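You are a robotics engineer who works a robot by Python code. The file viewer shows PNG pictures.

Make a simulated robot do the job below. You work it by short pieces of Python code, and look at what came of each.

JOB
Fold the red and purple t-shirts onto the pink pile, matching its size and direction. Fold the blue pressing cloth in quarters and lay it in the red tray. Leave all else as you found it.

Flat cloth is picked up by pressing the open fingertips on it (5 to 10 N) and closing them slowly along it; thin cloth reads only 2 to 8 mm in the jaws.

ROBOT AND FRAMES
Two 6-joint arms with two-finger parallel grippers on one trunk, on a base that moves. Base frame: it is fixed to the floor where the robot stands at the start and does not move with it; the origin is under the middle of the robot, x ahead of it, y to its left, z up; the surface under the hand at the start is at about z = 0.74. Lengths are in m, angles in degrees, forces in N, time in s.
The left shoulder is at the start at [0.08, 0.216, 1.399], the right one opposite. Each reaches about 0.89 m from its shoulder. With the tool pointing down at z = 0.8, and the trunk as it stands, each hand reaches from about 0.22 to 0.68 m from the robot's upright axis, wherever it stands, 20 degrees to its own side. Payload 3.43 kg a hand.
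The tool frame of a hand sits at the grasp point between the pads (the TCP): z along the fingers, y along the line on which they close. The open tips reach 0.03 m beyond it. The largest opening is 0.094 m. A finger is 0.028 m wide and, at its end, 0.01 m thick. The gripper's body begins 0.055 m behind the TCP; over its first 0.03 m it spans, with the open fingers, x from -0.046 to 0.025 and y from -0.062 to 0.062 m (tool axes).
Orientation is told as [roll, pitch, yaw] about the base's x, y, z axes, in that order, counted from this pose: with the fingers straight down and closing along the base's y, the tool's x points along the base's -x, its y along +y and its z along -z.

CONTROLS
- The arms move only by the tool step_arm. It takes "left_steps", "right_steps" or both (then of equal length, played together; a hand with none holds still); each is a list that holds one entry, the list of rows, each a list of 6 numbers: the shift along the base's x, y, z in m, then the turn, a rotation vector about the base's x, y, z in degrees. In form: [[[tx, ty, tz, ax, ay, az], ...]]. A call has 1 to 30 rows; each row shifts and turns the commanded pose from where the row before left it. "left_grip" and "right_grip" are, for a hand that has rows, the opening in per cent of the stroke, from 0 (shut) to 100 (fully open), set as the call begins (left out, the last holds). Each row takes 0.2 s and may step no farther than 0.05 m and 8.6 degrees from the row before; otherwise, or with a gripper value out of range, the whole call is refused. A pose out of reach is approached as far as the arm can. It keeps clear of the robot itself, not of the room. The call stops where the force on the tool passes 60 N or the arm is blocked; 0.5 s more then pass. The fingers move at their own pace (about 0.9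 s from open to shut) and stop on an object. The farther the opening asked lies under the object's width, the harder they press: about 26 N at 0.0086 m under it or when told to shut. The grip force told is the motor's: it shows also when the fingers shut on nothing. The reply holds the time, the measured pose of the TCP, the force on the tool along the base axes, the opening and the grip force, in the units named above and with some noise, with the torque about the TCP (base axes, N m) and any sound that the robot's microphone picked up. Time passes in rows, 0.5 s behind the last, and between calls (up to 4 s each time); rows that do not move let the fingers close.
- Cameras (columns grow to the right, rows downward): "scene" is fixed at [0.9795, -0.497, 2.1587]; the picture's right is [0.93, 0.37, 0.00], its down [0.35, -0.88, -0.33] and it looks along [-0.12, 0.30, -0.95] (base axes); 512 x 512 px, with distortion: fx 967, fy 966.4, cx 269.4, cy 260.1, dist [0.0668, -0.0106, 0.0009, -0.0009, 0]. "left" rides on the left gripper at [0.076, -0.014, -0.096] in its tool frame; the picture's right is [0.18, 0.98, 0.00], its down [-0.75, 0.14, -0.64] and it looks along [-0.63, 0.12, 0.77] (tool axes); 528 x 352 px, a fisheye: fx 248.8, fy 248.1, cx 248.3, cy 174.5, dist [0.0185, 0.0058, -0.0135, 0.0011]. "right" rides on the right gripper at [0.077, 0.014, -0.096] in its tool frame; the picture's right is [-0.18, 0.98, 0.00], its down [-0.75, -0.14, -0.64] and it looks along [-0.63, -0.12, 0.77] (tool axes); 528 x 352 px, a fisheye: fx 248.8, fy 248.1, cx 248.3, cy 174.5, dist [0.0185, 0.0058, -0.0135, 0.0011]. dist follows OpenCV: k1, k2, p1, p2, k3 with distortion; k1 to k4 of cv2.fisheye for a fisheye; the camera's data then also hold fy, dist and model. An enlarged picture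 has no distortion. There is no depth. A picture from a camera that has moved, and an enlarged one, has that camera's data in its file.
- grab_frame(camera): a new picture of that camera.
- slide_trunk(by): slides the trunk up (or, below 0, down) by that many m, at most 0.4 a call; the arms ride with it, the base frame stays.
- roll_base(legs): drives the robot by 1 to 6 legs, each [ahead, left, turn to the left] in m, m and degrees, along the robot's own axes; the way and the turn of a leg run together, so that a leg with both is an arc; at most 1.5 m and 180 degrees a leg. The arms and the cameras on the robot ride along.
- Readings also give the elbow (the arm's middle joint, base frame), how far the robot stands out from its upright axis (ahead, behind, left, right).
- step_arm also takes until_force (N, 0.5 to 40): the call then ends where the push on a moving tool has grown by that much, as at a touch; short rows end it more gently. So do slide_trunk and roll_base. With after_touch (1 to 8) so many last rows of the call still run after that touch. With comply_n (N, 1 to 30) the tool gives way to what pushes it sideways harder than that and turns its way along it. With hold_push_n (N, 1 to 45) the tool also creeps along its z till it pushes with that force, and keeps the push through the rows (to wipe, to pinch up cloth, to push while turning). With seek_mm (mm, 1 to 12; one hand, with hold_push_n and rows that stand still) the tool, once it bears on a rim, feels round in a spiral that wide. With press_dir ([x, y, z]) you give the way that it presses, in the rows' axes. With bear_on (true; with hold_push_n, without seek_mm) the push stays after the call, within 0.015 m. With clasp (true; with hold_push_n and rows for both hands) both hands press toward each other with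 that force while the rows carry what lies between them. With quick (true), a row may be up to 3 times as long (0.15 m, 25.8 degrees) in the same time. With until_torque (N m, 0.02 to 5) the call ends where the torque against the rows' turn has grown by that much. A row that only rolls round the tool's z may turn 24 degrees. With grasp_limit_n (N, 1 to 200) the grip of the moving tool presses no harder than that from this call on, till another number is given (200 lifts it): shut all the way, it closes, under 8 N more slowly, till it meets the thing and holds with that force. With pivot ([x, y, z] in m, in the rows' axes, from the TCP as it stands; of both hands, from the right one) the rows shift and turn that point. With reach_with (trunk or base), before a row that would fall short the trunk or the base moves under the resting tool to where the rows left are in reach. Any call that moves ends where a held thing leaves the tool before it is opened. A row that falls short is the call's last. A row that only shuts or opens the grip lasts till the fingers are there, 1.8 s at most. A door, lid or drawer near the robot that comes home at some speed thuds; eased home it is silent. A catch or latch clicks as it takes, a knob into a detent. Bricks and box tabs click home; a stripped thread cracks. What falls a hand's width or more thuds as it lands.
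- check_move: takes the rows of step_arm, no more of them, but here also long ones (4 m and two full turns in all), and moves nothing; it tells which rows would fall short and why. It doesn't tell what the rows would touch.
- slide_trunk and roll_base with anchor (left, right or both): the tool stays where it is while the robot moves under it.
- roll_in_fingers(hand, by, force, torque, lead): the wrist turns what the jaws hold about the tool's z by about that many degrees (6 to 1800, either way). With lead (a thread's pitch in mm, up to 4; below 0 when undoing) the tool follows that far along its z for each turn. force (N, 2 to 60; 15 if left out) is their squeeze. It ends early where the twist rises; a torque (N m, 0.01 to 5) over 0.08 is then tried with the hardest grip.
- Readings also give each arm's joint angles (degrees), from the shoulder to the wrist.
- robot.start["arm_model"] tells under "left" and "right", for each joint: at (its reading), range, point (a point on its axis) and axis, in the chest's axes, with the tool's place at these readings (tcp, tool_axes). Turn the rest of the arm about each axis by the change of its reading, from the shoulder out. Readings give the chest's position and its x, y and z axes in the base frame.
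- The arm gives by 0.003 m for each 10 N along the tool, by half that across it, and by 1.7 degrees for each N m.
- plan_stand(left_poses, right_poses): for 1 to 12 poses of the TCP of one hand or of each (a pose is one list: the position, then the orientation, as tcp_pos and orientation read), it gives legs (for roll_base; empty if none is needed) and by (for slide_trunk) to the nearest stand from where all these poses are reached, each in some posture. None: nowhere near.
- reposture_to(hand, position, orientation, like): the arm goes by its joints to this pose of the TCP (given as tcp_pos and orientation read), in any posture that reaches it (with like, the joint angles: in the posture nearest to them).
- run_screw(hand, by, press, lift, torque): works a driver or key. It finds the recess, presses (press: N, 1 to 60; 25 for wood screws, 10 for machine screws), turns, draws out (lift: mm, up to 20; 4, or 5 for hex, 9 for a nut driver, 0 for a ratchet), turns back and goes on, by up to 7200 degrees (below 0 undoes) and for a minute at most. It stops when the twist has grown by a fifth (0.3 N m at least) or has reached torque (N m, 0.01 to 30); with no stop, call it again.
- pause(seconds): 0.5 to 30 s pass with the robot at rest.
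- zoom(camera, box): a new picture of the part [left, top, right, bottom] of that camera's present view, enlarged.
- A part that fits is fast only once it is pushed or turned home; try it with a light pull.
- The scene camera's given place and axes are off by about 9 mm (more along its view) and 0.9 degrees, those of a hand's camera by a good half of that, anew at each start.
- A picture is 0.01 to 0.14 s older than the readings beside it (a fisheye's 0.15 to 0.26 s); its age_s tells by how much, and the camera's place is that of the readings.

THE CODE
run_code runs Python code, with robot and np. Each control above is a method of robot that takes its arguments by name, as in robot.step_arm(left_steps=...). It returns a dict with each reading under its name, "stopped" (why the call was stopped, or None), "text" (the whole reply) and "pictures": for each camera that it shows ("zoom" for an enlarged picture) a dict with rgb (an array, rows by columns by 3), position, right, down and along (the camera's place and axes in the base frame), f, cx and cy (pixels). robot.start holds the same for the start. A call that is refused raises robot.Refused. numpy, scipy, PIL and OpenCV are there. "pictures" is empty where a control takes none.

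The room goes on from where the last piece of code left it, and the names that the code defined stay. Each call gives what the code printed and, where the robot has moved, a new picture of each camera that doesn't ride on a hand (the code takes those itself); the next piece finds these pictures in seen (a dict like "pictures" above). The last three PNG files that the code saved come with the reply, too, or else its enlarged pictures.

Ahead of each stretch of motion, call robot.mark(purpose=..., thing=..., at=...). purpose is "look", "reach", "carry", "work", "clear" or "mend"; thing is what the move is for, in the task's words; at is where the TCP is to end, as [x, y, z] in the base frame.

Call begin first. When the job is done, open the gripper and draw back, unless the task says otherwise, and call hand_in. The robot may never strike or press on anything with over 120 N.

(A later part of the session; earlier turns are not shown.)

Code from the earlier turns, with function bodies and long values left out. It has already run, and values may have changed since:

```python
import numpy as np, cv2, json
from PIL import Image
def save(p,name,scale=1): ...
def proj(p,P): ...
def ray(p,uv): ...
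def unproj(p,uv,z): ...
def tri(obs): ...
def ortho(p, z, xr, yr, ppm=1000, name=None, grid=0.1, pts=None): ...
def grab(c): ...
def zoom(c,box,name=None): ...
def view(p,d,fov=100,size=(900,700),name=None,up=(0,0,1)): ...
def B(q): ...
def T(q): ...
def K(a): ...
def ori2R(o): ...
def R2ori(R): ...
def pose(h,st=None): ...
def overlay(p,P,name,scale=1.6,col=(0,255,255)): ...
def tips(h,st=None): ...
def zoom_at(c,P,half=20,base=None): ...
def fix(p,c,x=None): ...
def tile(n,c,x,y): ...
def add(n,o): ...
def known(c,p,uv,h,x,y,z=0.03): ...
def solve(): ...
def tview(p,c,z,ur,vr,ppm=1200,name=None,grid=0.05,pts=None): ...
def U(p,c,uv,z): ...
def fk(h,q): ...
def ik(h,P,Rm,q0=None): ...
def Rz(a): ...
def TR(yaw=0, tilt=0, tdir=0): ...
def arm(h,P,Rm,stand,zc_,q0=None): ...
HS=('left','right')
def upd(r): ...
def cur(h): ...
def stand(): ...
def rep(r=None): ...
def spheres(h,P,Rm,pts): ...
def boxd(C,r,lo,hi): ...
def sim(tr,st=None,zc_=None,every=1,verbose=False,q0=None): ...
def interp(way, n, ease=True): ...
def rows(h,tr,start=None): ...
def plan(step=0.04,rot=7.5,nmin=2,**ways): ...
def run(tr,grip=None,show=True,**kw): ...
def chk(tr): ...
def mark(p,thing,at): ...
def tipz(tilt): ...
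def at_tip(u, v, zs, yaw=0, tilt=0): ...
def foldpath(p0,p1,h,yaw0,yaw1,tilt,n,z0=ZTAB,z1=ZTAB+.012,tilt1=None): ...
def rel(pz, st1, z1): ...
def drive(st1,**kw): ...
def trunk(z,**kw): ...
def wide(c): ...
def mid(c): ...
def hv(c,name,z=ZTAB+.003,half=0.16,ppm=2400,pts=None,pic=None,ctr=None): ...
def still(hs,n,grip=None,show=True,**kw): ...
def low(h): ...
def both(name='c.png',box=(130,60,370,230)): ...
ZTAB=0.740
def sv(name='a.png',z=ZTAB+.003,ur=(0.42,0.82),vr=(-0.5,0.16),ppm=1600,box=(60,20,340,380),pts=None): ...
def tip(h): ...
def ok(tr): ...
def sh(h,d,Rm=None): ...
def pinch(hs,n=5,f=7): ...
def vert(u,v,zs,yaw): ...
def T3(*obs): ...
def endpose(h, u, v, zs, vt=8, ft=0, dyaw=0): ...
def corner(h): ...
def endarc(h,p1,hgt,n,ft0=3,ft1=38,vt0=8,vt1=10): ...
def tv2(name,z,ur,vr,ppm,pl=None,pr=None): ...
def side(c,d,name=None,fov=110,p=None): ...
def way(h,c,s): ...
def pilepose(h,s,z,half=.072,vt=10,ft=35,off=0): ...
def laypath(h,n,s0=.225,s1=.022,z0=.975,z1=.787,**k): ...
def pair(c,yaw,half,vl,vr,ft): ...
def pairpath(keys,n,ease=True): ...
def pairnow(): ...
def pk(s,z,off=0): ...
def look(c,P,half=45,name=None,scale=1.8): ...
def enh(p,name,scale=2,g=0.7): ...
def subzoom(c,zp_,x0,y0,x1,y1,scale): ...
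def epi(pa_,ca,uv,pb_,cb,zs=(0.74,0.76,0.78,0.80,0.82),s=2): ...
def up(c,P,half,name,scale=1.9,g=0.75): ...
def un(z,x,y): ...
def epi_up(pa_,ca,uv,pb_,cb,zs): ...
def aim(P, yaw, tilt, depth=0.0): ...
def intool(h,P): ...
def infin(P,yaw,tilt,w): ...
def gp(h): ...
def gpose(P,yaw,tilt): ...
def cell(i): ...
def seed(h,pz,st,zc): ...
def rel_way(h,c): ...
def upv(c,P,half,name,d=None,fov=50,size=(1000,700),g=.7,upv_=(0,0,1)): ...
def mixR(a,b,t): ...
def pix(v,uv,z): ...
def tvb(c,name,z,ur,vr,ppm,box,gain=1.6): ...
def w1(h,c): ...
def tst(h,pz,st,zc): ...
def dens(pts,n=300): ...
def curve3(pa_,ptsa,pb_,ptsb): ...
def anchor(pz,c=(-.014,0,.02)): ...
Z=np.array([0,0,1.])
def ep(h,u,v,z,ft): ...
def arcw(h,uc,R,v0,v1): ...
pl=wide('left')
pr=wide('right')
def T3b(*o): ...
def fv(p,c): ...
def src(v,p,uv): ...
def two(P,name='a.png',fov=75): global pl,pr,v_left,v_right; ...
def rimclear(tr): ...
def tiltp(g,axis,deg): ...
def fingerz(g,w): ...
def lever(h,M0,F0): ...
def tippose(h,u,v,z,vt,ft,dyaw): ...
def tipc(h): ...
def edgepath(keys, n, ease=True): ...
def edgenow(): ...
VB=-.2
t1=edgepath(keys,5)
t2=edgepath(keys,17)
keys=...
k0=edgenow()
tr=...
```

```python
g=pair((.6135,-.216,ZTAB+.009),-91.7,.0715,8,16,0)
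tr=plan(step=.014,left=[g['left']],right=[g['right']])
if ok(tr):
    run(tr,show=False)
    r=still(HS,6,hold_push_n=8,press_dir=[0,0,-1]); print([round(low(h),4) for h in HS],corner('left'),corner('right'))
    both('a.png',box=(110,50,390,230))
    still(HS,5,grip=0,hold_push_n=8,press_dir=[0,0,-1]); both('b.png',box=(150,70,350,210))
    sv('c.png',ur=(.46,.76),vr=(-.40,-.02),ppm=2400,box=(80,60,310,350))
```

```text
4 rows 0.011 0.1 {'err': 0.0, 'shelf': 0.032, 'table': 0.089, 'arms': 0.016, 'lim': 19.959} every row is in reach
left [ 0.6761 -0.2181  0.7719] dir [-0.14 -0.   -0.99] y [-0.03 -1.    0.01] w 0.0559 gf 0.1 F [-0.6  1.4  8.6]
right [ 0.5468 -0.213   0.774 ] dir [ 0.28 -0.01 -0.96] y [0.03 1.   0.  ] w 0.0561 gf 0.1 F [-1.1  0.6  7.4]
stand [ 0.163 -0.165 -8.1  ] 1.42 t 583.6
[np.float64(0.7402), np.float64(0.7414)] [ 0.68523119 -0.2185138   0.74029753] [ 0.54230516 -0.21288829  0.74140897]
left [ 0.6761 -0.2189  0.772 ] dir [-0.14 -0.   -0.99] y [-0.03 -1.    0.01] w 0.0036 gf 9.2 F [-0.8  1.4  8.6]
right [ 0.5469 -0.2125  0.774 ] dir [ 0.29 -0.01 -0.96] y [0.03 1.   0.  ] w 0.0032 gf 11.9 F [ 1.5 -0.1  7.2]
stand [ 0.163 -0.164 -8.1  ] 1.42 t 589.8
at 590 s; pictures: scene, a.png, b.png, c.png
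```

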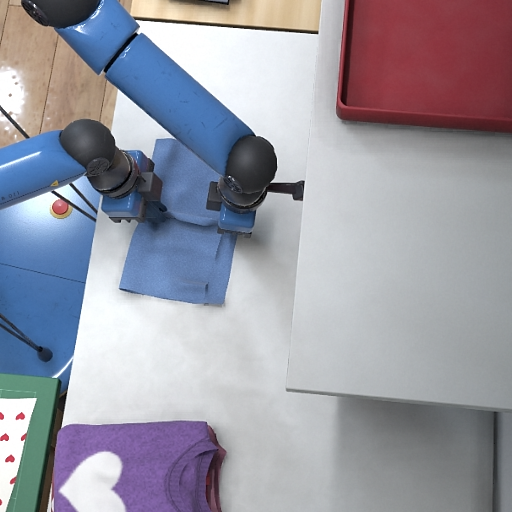

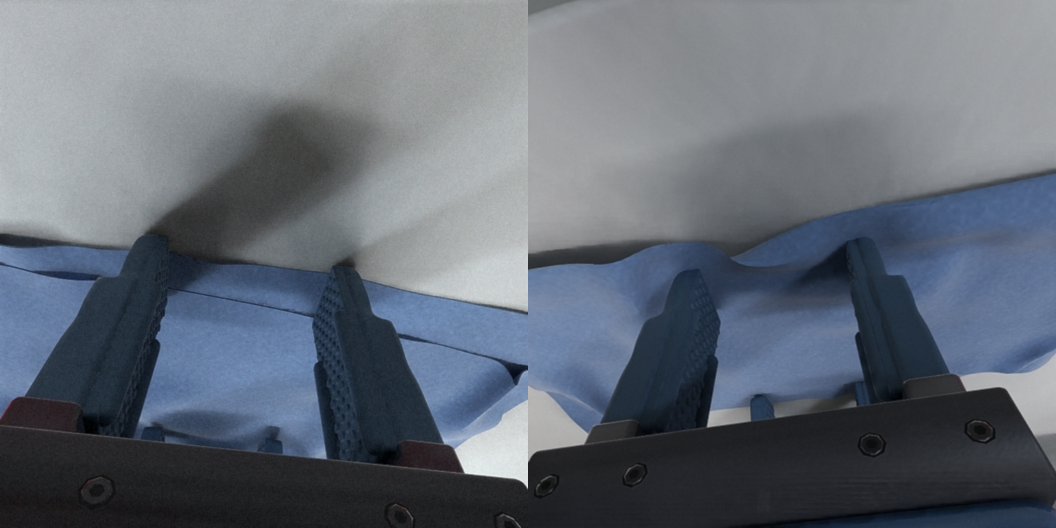

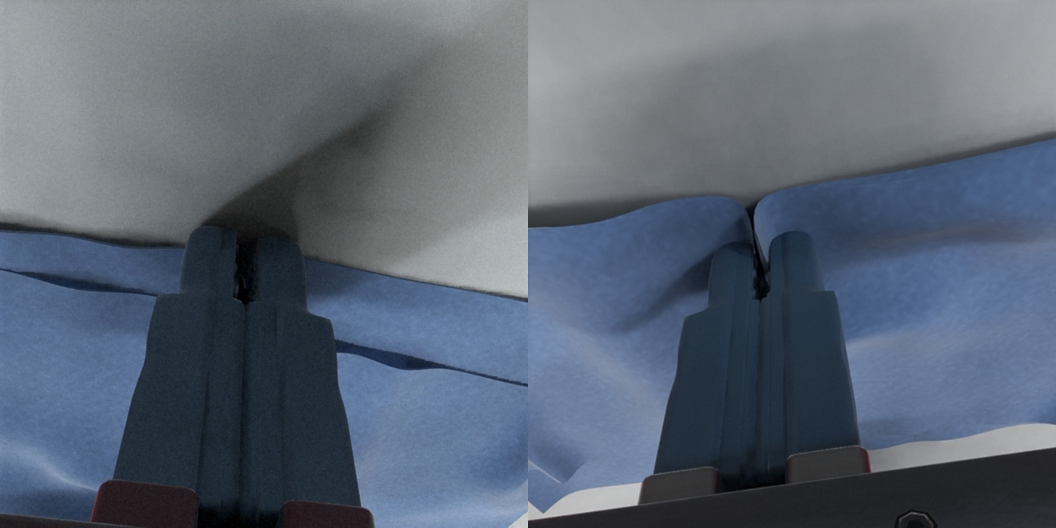

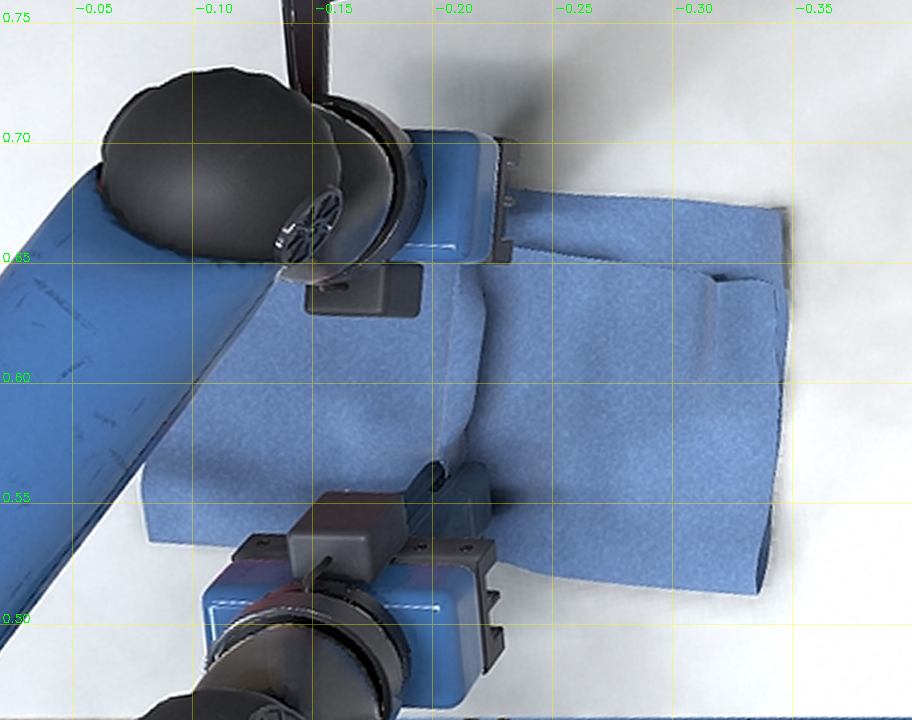

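```python
k0=pairnow()+[8,16,0]; print(np.round(k0,4)); HB=k0[4]
tr=pairpath([k0,[.603,-.216,.80,-91,HB,6,19,0],[.583,-.214,.915,-87,HB,2,24,2]],9)
sim(tr,every=2,verbose=True)
if ok(tr):
    mark('work','blue pressing cloth',tr['left'][-1][0]); run(tr)
    save(zoom('scene',[80,80,300,300]),'a.png',1.6)
    two((.583,-.214,.84),'b.png',fov=70)
    both('c.png',box=(130,0,370,200))
```

```text
[  0.6139  -0.2159   0.7409 -92.8098   0.0714   8.      16.       0.    ]
0 l q[ -23   29   43    4  -79 -152] e0.000 sh0.047 tb0.096 r q[-41  -3  87 -10 -70  38] e0.000 sh0.249 tb0.093 arms 0.025
2 l q[ -23   23   60    3  -89 -150] e0.000 sh0.042 tb0.135 r q[-42  -6  97 -11 -75  37] e0.000 sh0.240 tb0.131 arms 0.015
4 l q[ -24   19   75    3  -98 -147] e0.000 sh0.055 tb0.182 r q[-44  -9 107 -12 -81  35] e0.000 sh0.236 tb0.177 arms 0.014
6 l q[ -24   17   86    3 -105 -145] e0.000 sh0.040 tb0.226 r q[-46 -11 116 -14 -87  34] e0.000 sh0.241 tb0.220 arms 0.019
8 l q[ -24   16   93    3 -109 -144] e0.000 sh0.037 tb0.256 r q[-47 -11 122 -15 -92  32] e0.000 sh0.249 tb0.249 arms 0.019
9 rows 0.025 1.4 {'err': 0.0, 'shelf': 0.037, 'table': 0.093, 'arms': 0.014, 'lim': 5.505} every row is in reach
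left [ 0.6407 -0.2086  0.9415] dir [-0.03 -0.03 -1.  ] y [ 0.05 -1.    0.03] w 0.0036 gf 9.0 F [-0.6 -2.  -0.7]
right [ 0.5116 -0.2175  0.9431] dir [ 0.4  -0.01 -0.92] y [-0.05  1.   -0.04] w 0.0032 gf 12.0 F [ 1.6  0.4 -1.1]
stand [ 0.165 -0.165 -8.1  ] 1.42 t 592.0
at 593 s; pictures: scene, a.png, b.png, c.png
```

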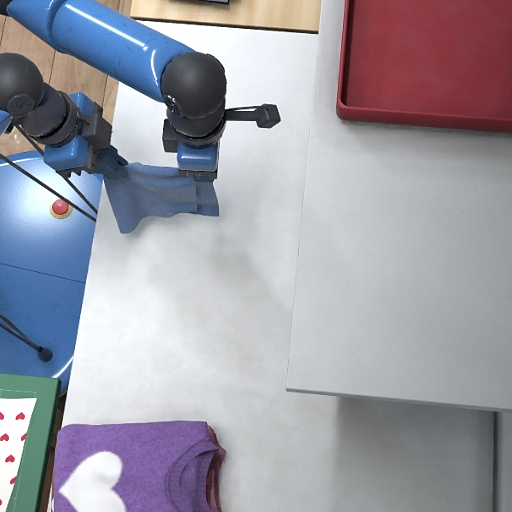

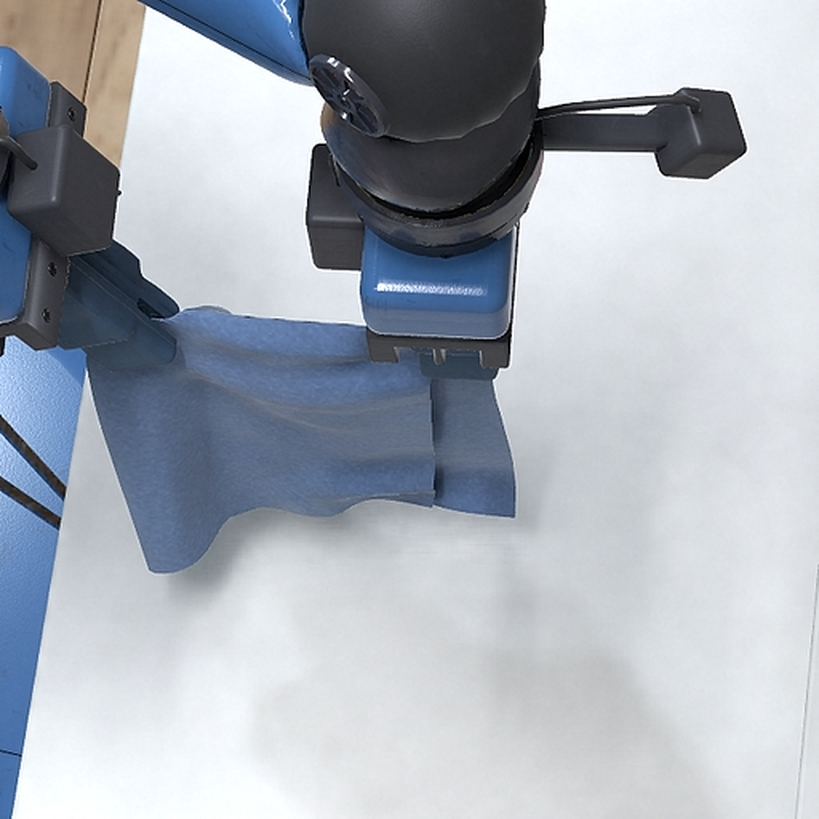

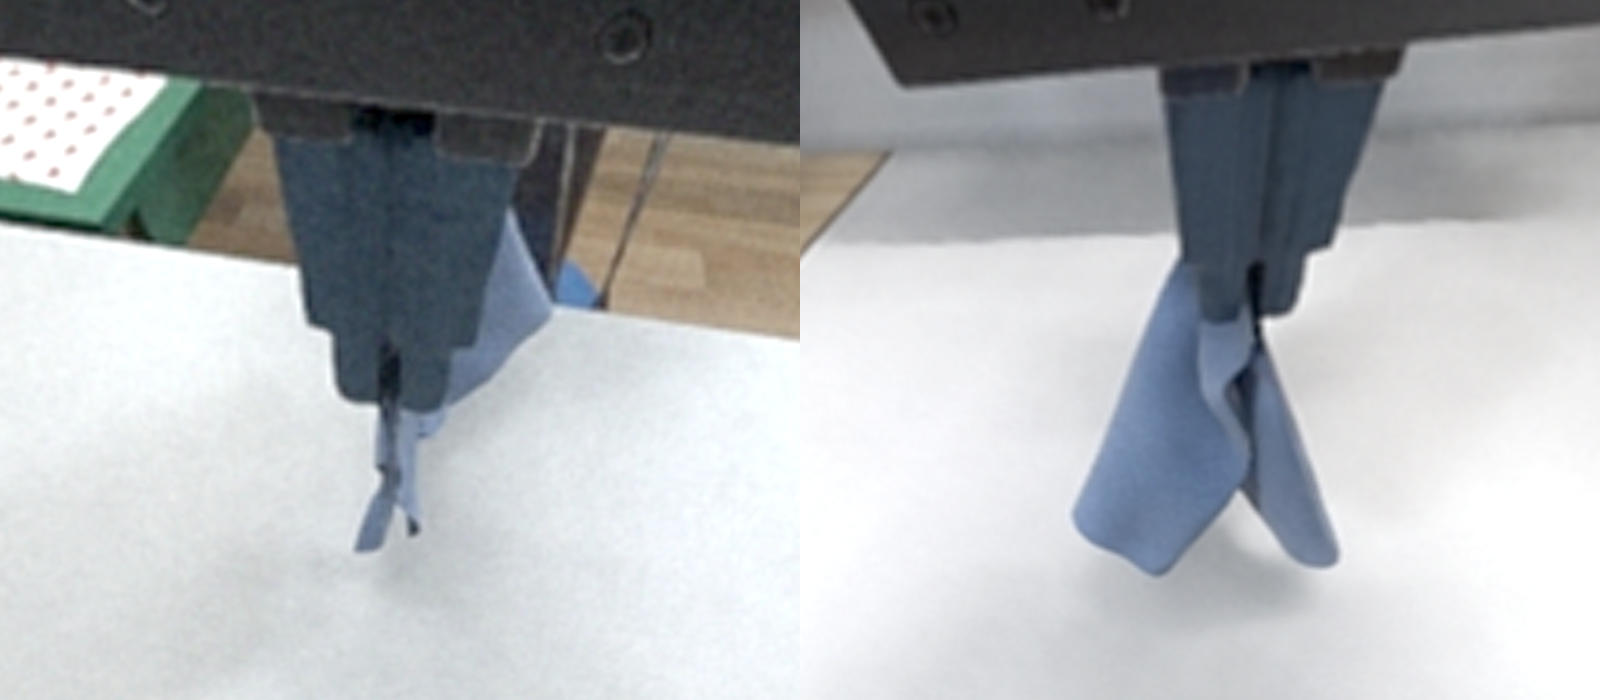

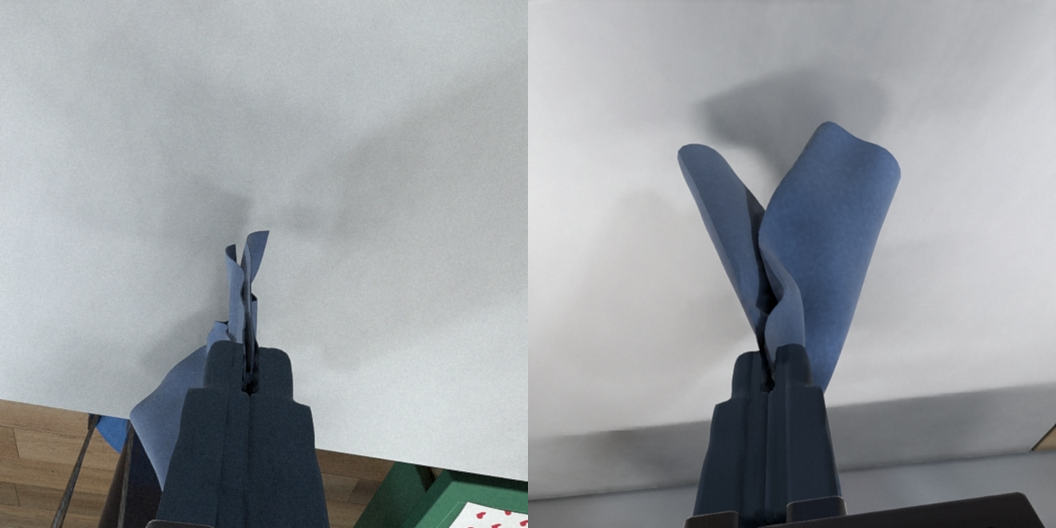

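```python
V0=-0.053; st,zc0=stand(); dz=1.50-zc0
k0=pairnow(); k0[2]+=dz
def carrykeys(k0): return [k0+[2,24,2],[.612,-.185,1.065,-56,HB,1,25,18],[.675,-.12,1.195,-20,HB,7,21,39],[.78,-.07,1.275,0,HB,13,15,51],[.92,V0-.003,1.275,0,HB,14,14,53],[1.005,V0,1.25,0,HB,14,14,55],[1.026,V0,1.222,0,HB,14,14,56]]
tr=pairpath(carrykeys(k0),29)
s=sim(tr,st,1.50,every=2,verbose=True); print(s)
if s['err']<.001 and s['shelf']>.02 and s['arms']>.01:
    mark('carry','blue pressing cloth',pair((.866,V0,1.091),0,HB,14,14,24)['left'][0])
    trunk(1.50)
    tr=pairpath(carrykeys(pairnow()),29)
    if ok(tr):
        run(tr); two((1.01,V0,1.13))
        zs=zoom('scene',[332,0,512,140]); Image.fromarray(zs['rgb']).resize((900,700),Image.LANCZOS).save('b.png')
```

```text
0 l q[ -23   14   96    4 -109 -140] e0.000 sh0.060 tb0.338 r q[-47 -11 122 -15 -92  27] e0.000 sh0.246 tb0.330 arms 0.026
2 l q[ -19   12  102    7 -109 -134] e0.000 sh0.075 tb0.353 r q[-46 -10 124 -16 -94  16] e0.000 sh0.233 tb0.346 arms 0.036
4 l q[ -15   10  110   10 -109 -127] e0.000 sh0.098 tb0.368 r q[-46  -8 127 -17 -95   3] e0.000 sh0.217 tb0.347 arms 0.042
6 l q[ -11    7  117   12 -108 -119] e0.000 sh0.100 tb0.368 r q[-45  -5 129 -18 -97 -11] e0.000 sh0.199 tb0.348 arms 0.042
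8 l q[  -7    5  125   14 -108 -111] e0.000 sh0.107 tb0.368 r q[-44  -2 130 -18 -98 -24] e0.000 sh0.186 tb0.353 arms 0.043
10 l q[  -2    5  132   16 -108 -104] e0.000 sh0.127 tb0.368 r q[-43   3 131 -17 -99 -38] e0.000 sh0.180 tb0.361 arms 0.045
12 l q[   2    6  137   17 -107  -98] e0.000 sh0.151 tb0.367 r q[-42   9 130 -16 -99 -50] e0.000 sh0.183 tb0.374 arms 0.046
14 l q[   5    8  140   16 -105  -93] e0.000 sh0.167 tb0.366 r q[-40  16 127 -12 -97 -60] e0.000 sh0.185 tb0.390 arms 0.046
16 l q[   7   12  139   14 -103  -88] e0.000 sh0.185 tb0.369 r q[-37  23 120  -8 -93 -70] e0.000 sh0.188 tb0.399 arms 0.046
18 l q[  9  17 133  14 -98 -89] e0.000 sh0.186 tb0.375 r q[-35  29 110  -7 -87 -73] e0.000 sh0.186 tb0.414 arms 0.046
20 l q[ 10  23 120  16 -92 -91] e0.000 sh0.185 tb0.390 r q[-33  36  96  -6 -79 -74] e0.000 sh0.185 tb0.438 arms 0.046
22 l q[ 11  30 107  16 -85 -93] e0.000 sh0.184 tb0.414 r q[-31  44  81  -5 -71 -75] e0.000 sh0.184 tb0.473 arms 0.046
24 l q[ 11  35  95  17 -77 -95] e0.000 sh0.175 tb0.435 r q[-29  51  64  -4 -60 -76] e0.000 sh0.175 tb0.510 arms 0.046
26 l q[ 11  39  84  17 -69 -98] e0.000 sh0.157 tb0.449 r q[-28  58  47  -4 -48 -76] e0.000 sh0.157 tb0.507 arms 0.046
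28 l q[  11   40   77   18  -62 -100] e0.000 sh0.130 tb0.452 r q[-28  63  30  -4 -36 -76] e0.000 sh0.130 tb0.478 arms 0.046
{'err': 0.0, 'shelf': 0.06, 'table': 0.33, 'arms': 0.026, 'lim': 5.571}
left [ 0.6407 -0.2088  1.0219] dir [-0.03 -0.03 -1.  ] y [ 0.05 -1.    0.03] w 0.0036 gf 8.5 F [-1.1  0.5 -2.2]
right [ 0.5114 -0.218   1.0226] dir [ 0.4  -0.01 -0.92] y [-0.05  1.   -0.04] w 0.0032 gf 11.8 F [ 2.7 -0.7 -0.9]
stand [ 0.165 -0.165 -8.1  ] 1.5 t 595.0
29 rows 0.033 6.1 {'err': 0.0, 'shelf': 0.06, 'table': 0.329, 'arms': 0.027, 'lim': 5.702} every row is in reach
left [0.9997 0.0129 1.2405] dir [ 0.81 -0.24 -0.54] y [0.56 0.   0.83] w 0.0034 gf 8.6 F [ 0.  -0.2 -0.7]
right [ 0.9996 -0.1181  1.2417] dir [ 0.8   0.25 -0.55] y [-0.56  0.   -0.83] w 0.0029 gf 11.6 F [-0.3  2.4  2.2]
stand [ 0.165 -0.165 -8.1  ] 1.5 t 601.8
at 603 s; pictures: scene, a.png, b.png
```

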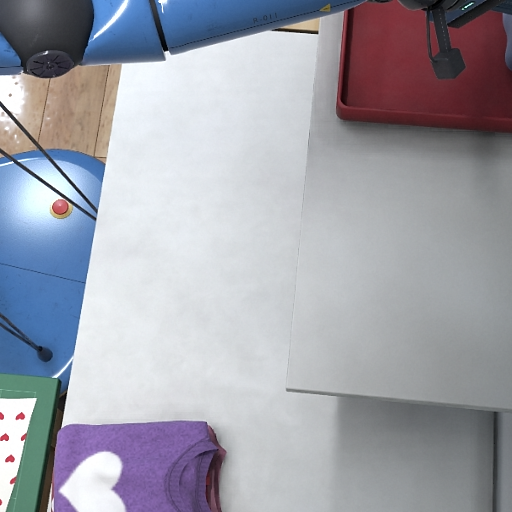

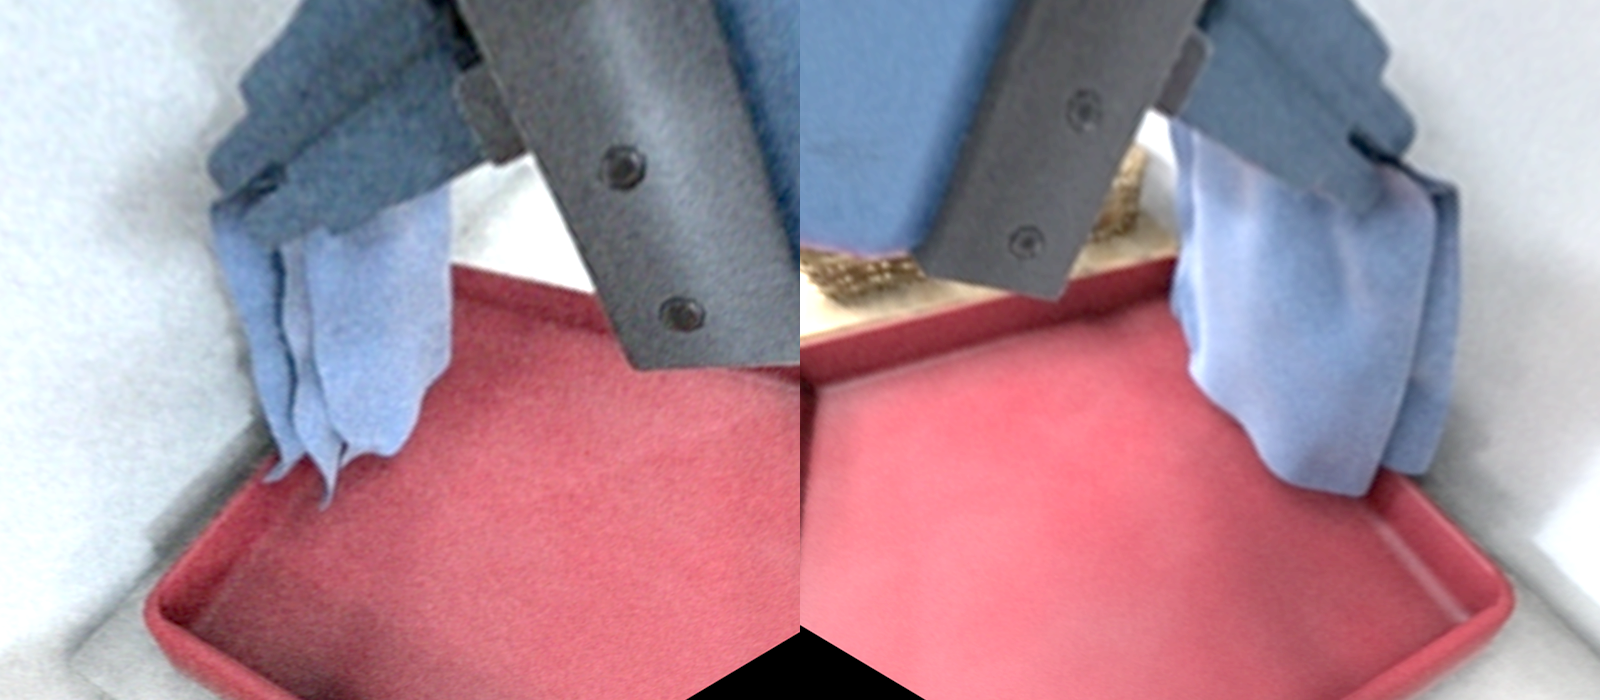

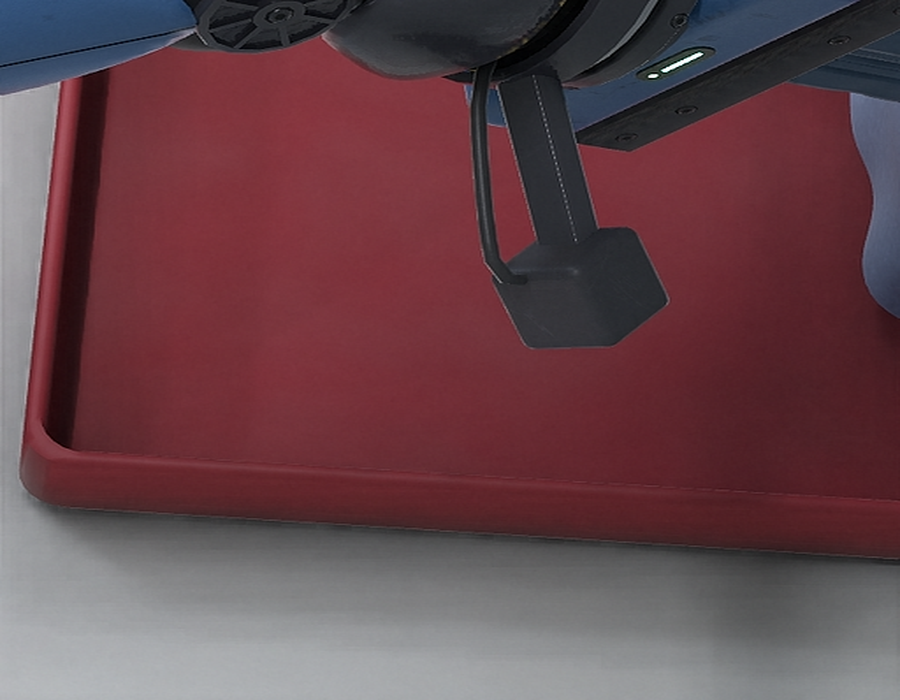

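```python
keys=[pairnow()+[14,14,56],[1.014,V0,1.205,0,HB,14,14,55],[.985,V0,1.191,0,HB,14,14,52],[.95,V0,1.176,0,HB,14,14,47],[.915,V0,1.154,0,HB,14,14,41],[.887,V0,1.127,0,HB,14,14,33],[.872,V0,1.106,0,HB,14,14,27],[.868,V0,1.091,0,HB,14,14,24]]
tr=pairpath(keys,16); print(rimclear(tr))
if ok(tr):
    run(tr); two((.92,V0,1.08))
    zs=zoom('scene',[332,0,512,140]); Image.fromarray(zs['rgb']).resize((900,700),Image.LANCZOS).save('b.png')
    tv2('c.png',1.080,(0.80,1.07),(-0.21,0.09),2400,pl,pr)
```

```text
0.0017
16 rows 0.016 3.2 {'err': 0.0, 'shelf': 0.014, 'table': 0.401, 'arms': 0.046, 'lim': 22.271} every row is in reach
left [0.855  0.012  1.1202] dir [ 0.39 -0.24 -0.89] y [0.91 0.   0.41] w 0.0034 gf 8.8 F [-1.6 -0.3 -0.4]
right [ 0.8552 -0.1181  1.1202] dir [ 0.4   0.24 -0.89] y [-0.91 -0.   -0.41] w 0.0029 gf 11.7 F [1.4 0.1 0.6]
stand [ 0.165 -0.165 -8.1  ] 1.5 t 606.2
at 606 s; pictures: scene, a.png, b.png, c.png
```

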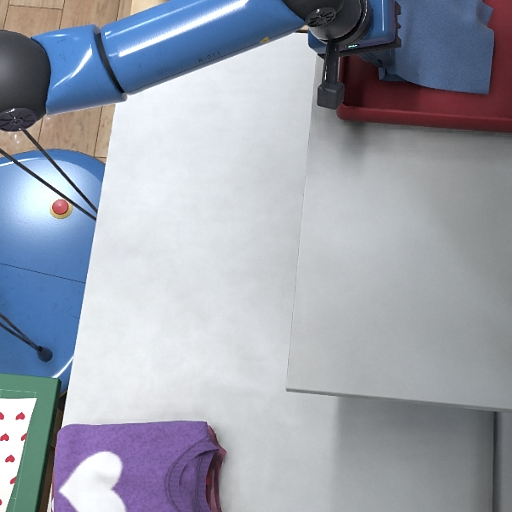

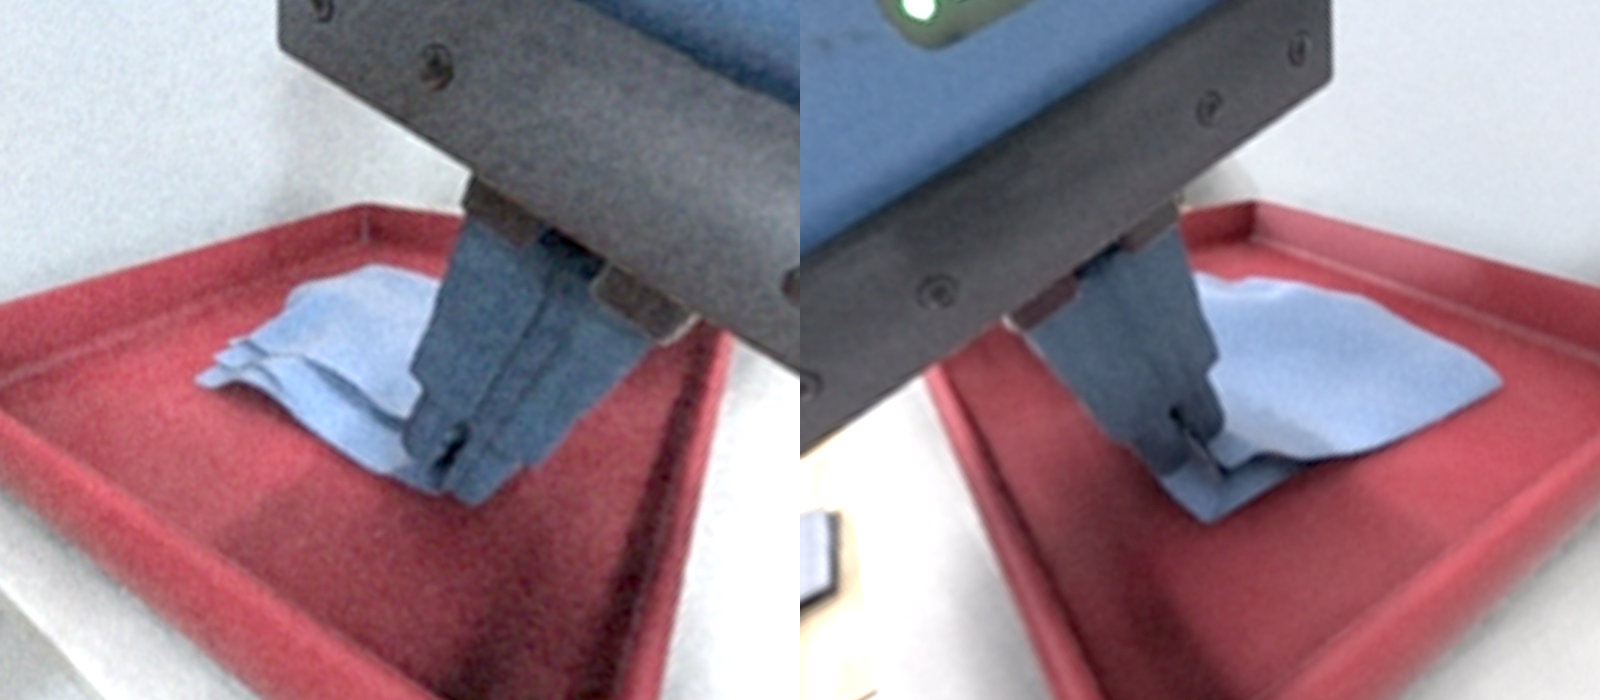

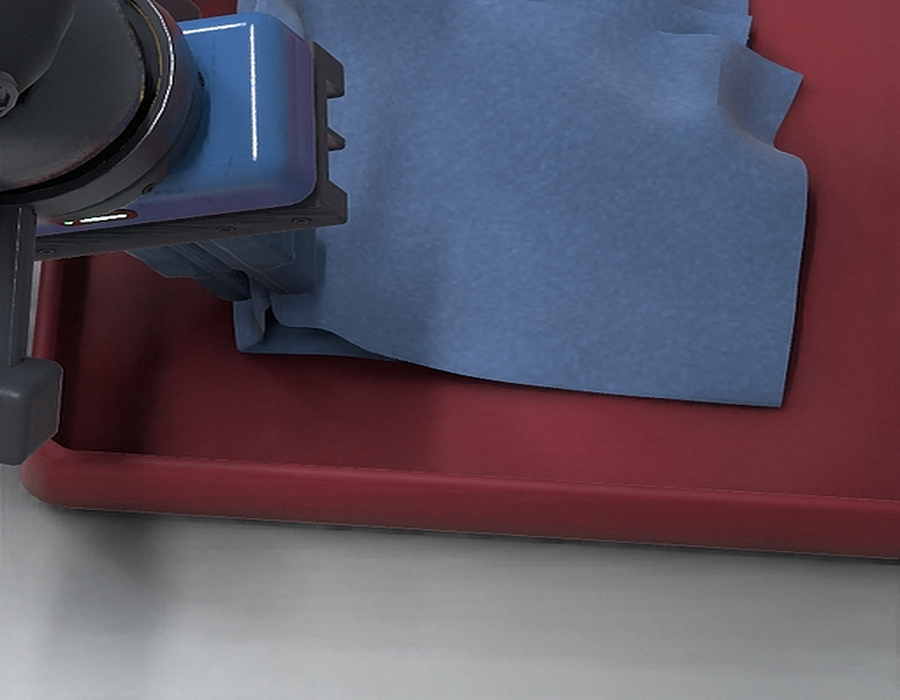

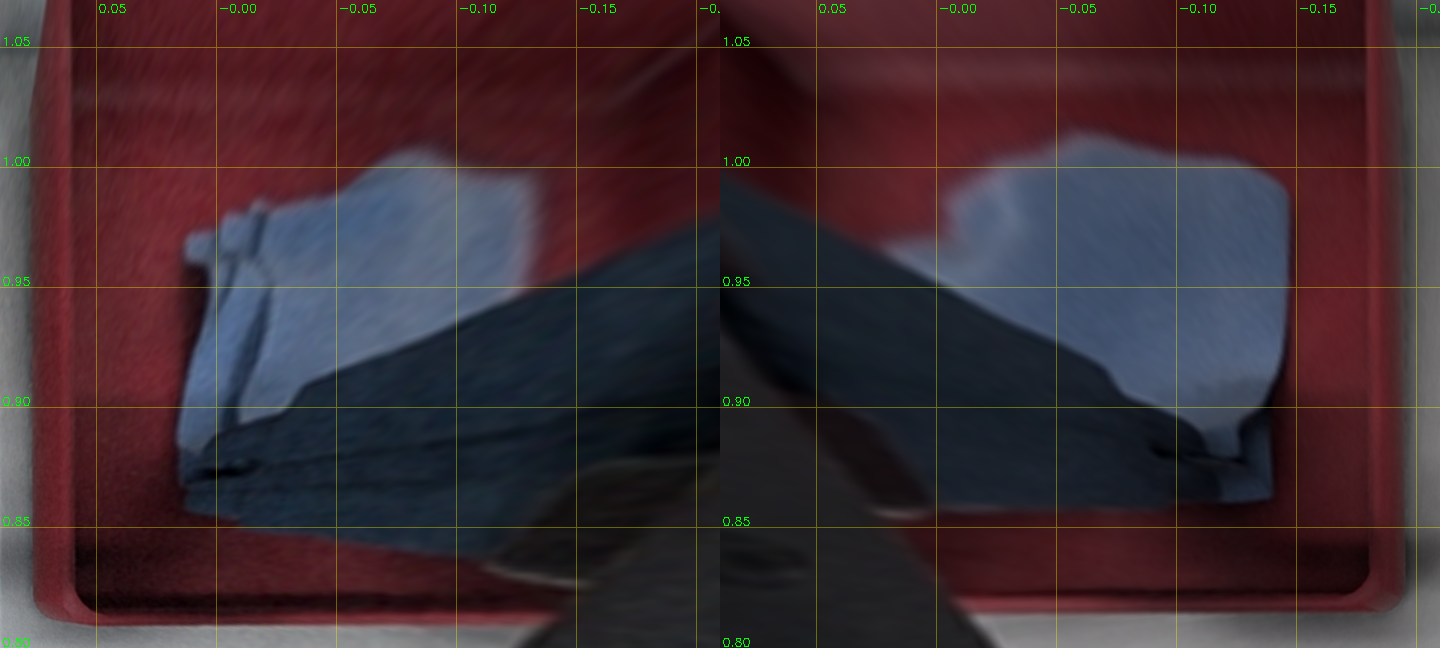

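```python
k0=pairnow()
t0=pairpath([k0+[14,14,24],[.869,V0,1.0925,0,HB,14,14,24]],2,ease=False)
t1=pairpath([[.869,V0,1.0925,0,HB,14,14,24],[.870,V0,1.105,0,HB,14,14,25],[.864,V0,1.14,0,HB+.008,14,14,30],[.845,V0,1.19,0,HB+.02,14,14,38]],8)
tr={h:t0[h]+t1[h] for h in HS}; print(rimclear(tr))
if ok(tr):
    mark('clear','blue pressing cloth',tr['left'][-1][0]); run(tr,grip=30)
    two((.92,V0,1.08),fov=62)
    zs=zoom('scene',[332,0,512,140]); Image.fromarray(zs['rgb']).resize((900,700),Image.LANCZOS).save('b.png')
    tv2('c.png',1.080,(0.80,1.07),(-0.21,0.09),2400,pl,pr)
```

```text
0.0022
10 rows 0.016 2.4 {'err': 0.0, 'shelf': 0.015, 'table': 0.389, 'arms': 0.045, 'lim': 18.554} every row is in reach
left [0.8242 0.0331 1.2158] dir [ 0.6  -0.24 -0.77] y [ 0.79 -0.    0.62] w 0.0283 gf 0.0 F [ 0.2 -0.1 -0.2]
right [ 0.8247 -0.139   1.2148] dir [ 0.6   0.25 -0.77] y [-0.79  0.01 -0.61] w 0.0279 gf 0.0 F [1.4 1.4 0.2]
stand [ 0.165 -0.165 -8.1  ] 1.5 t 608.6
at 609 s; pictures: scene, a.png, b.png, c.png
```

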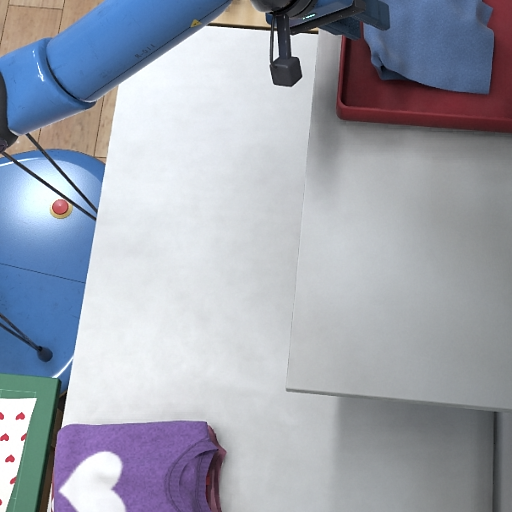

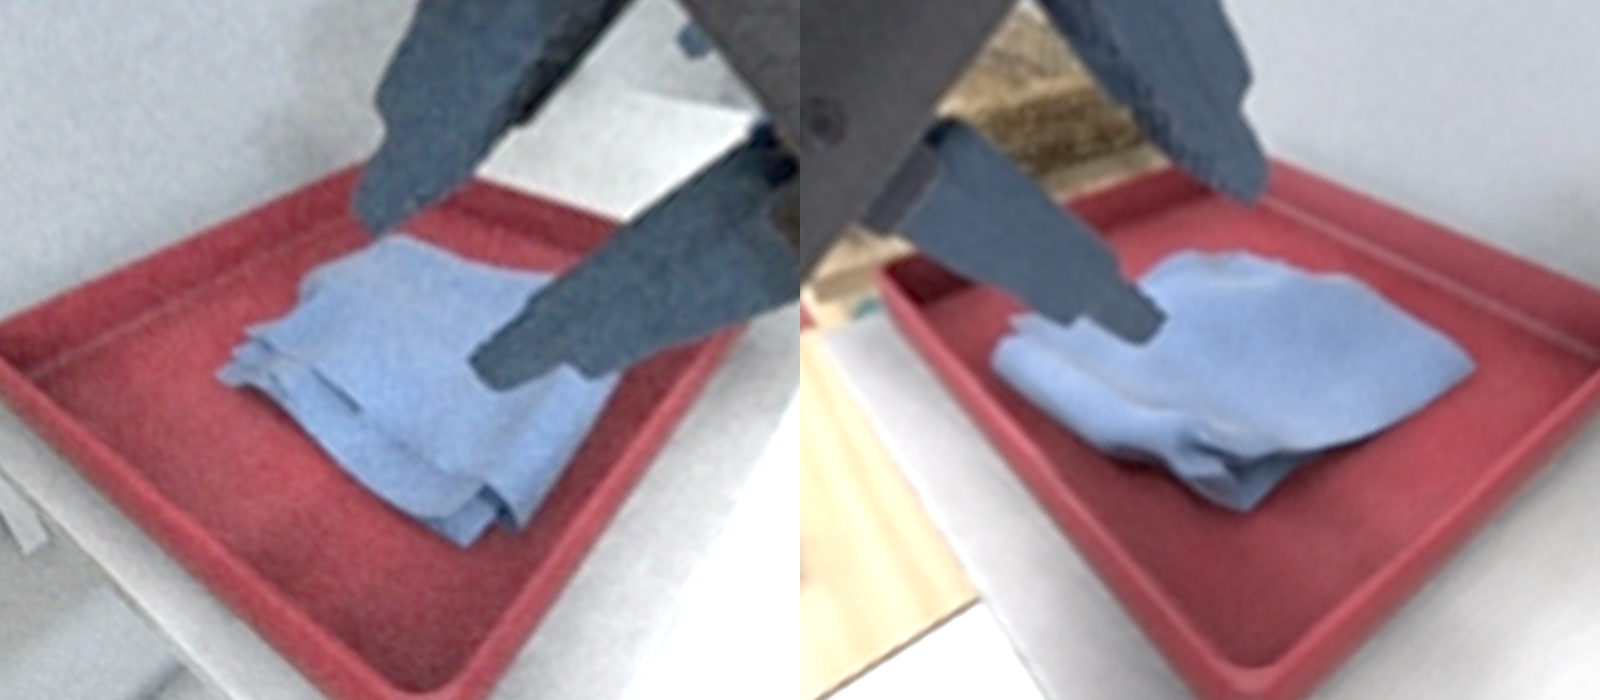

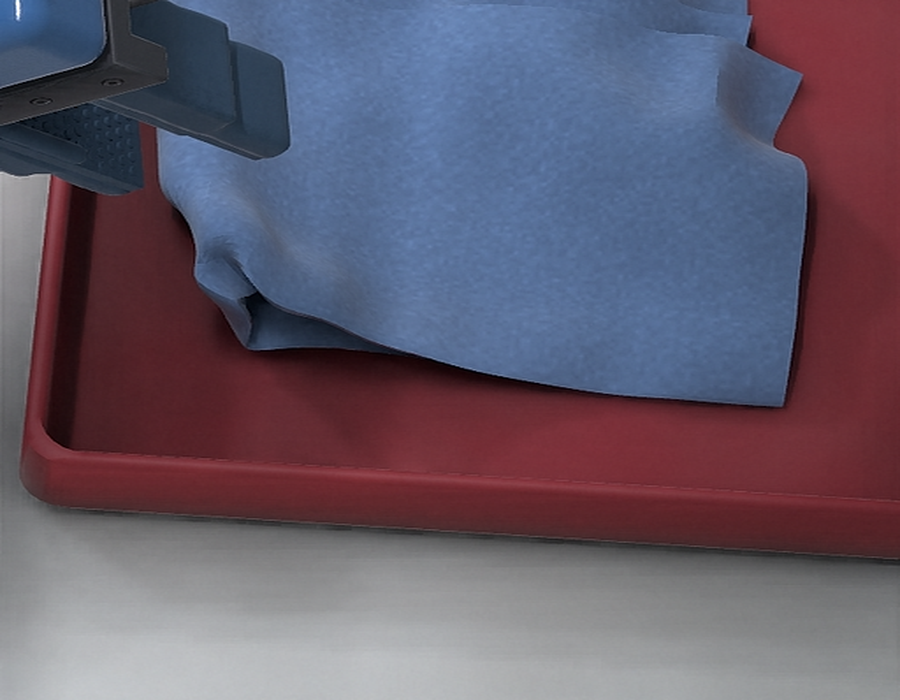

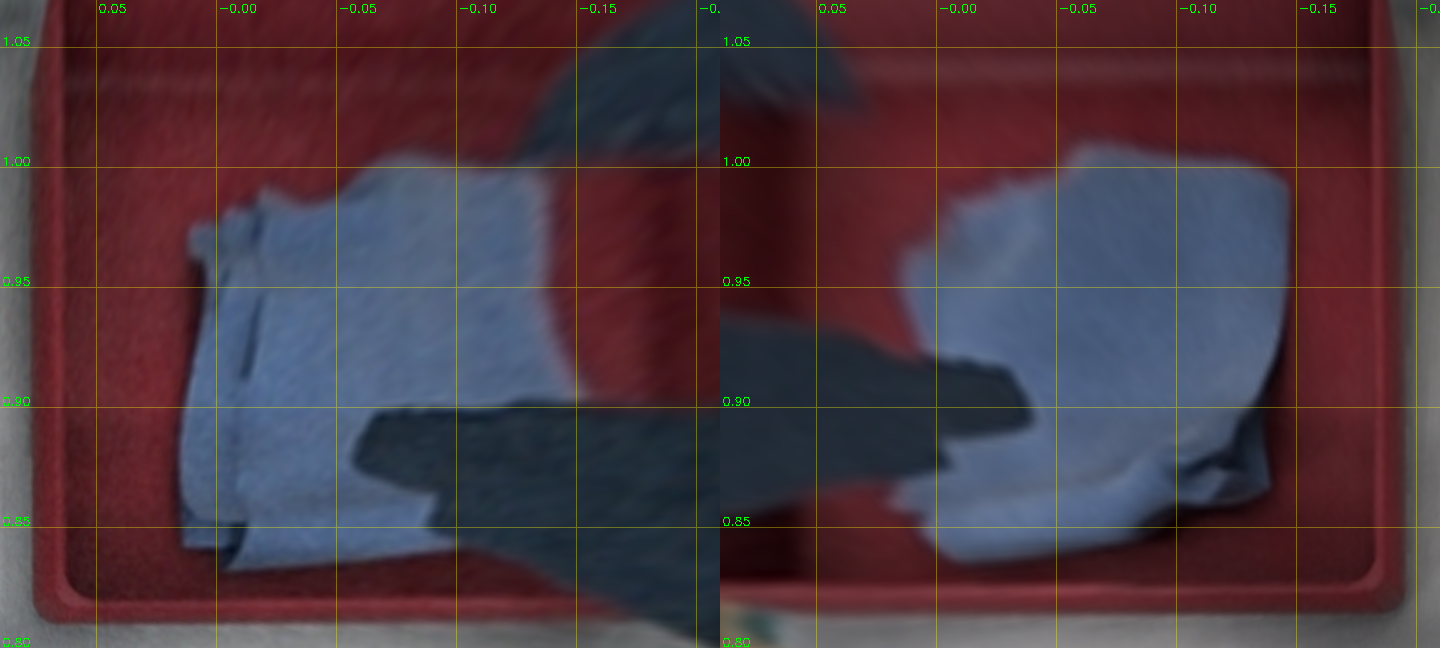

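```python
vR=upv('right',(.885,-.09,1.085),62,'a.png',fov=44,size=(1200,800),g=1.1)
vL=upv('left',(.91,-.02,1.085),62,'b.png',fov=44,size=(1200,800),g=1.1)
z3=zoom('scene',[352,0,462,110]); Image.fromarray(z3['rgb']).resize((900,900),Image.LANCZOS).save('c.png')
```

```text
at 609 s; pictures: a.png, b.png, c.png
```

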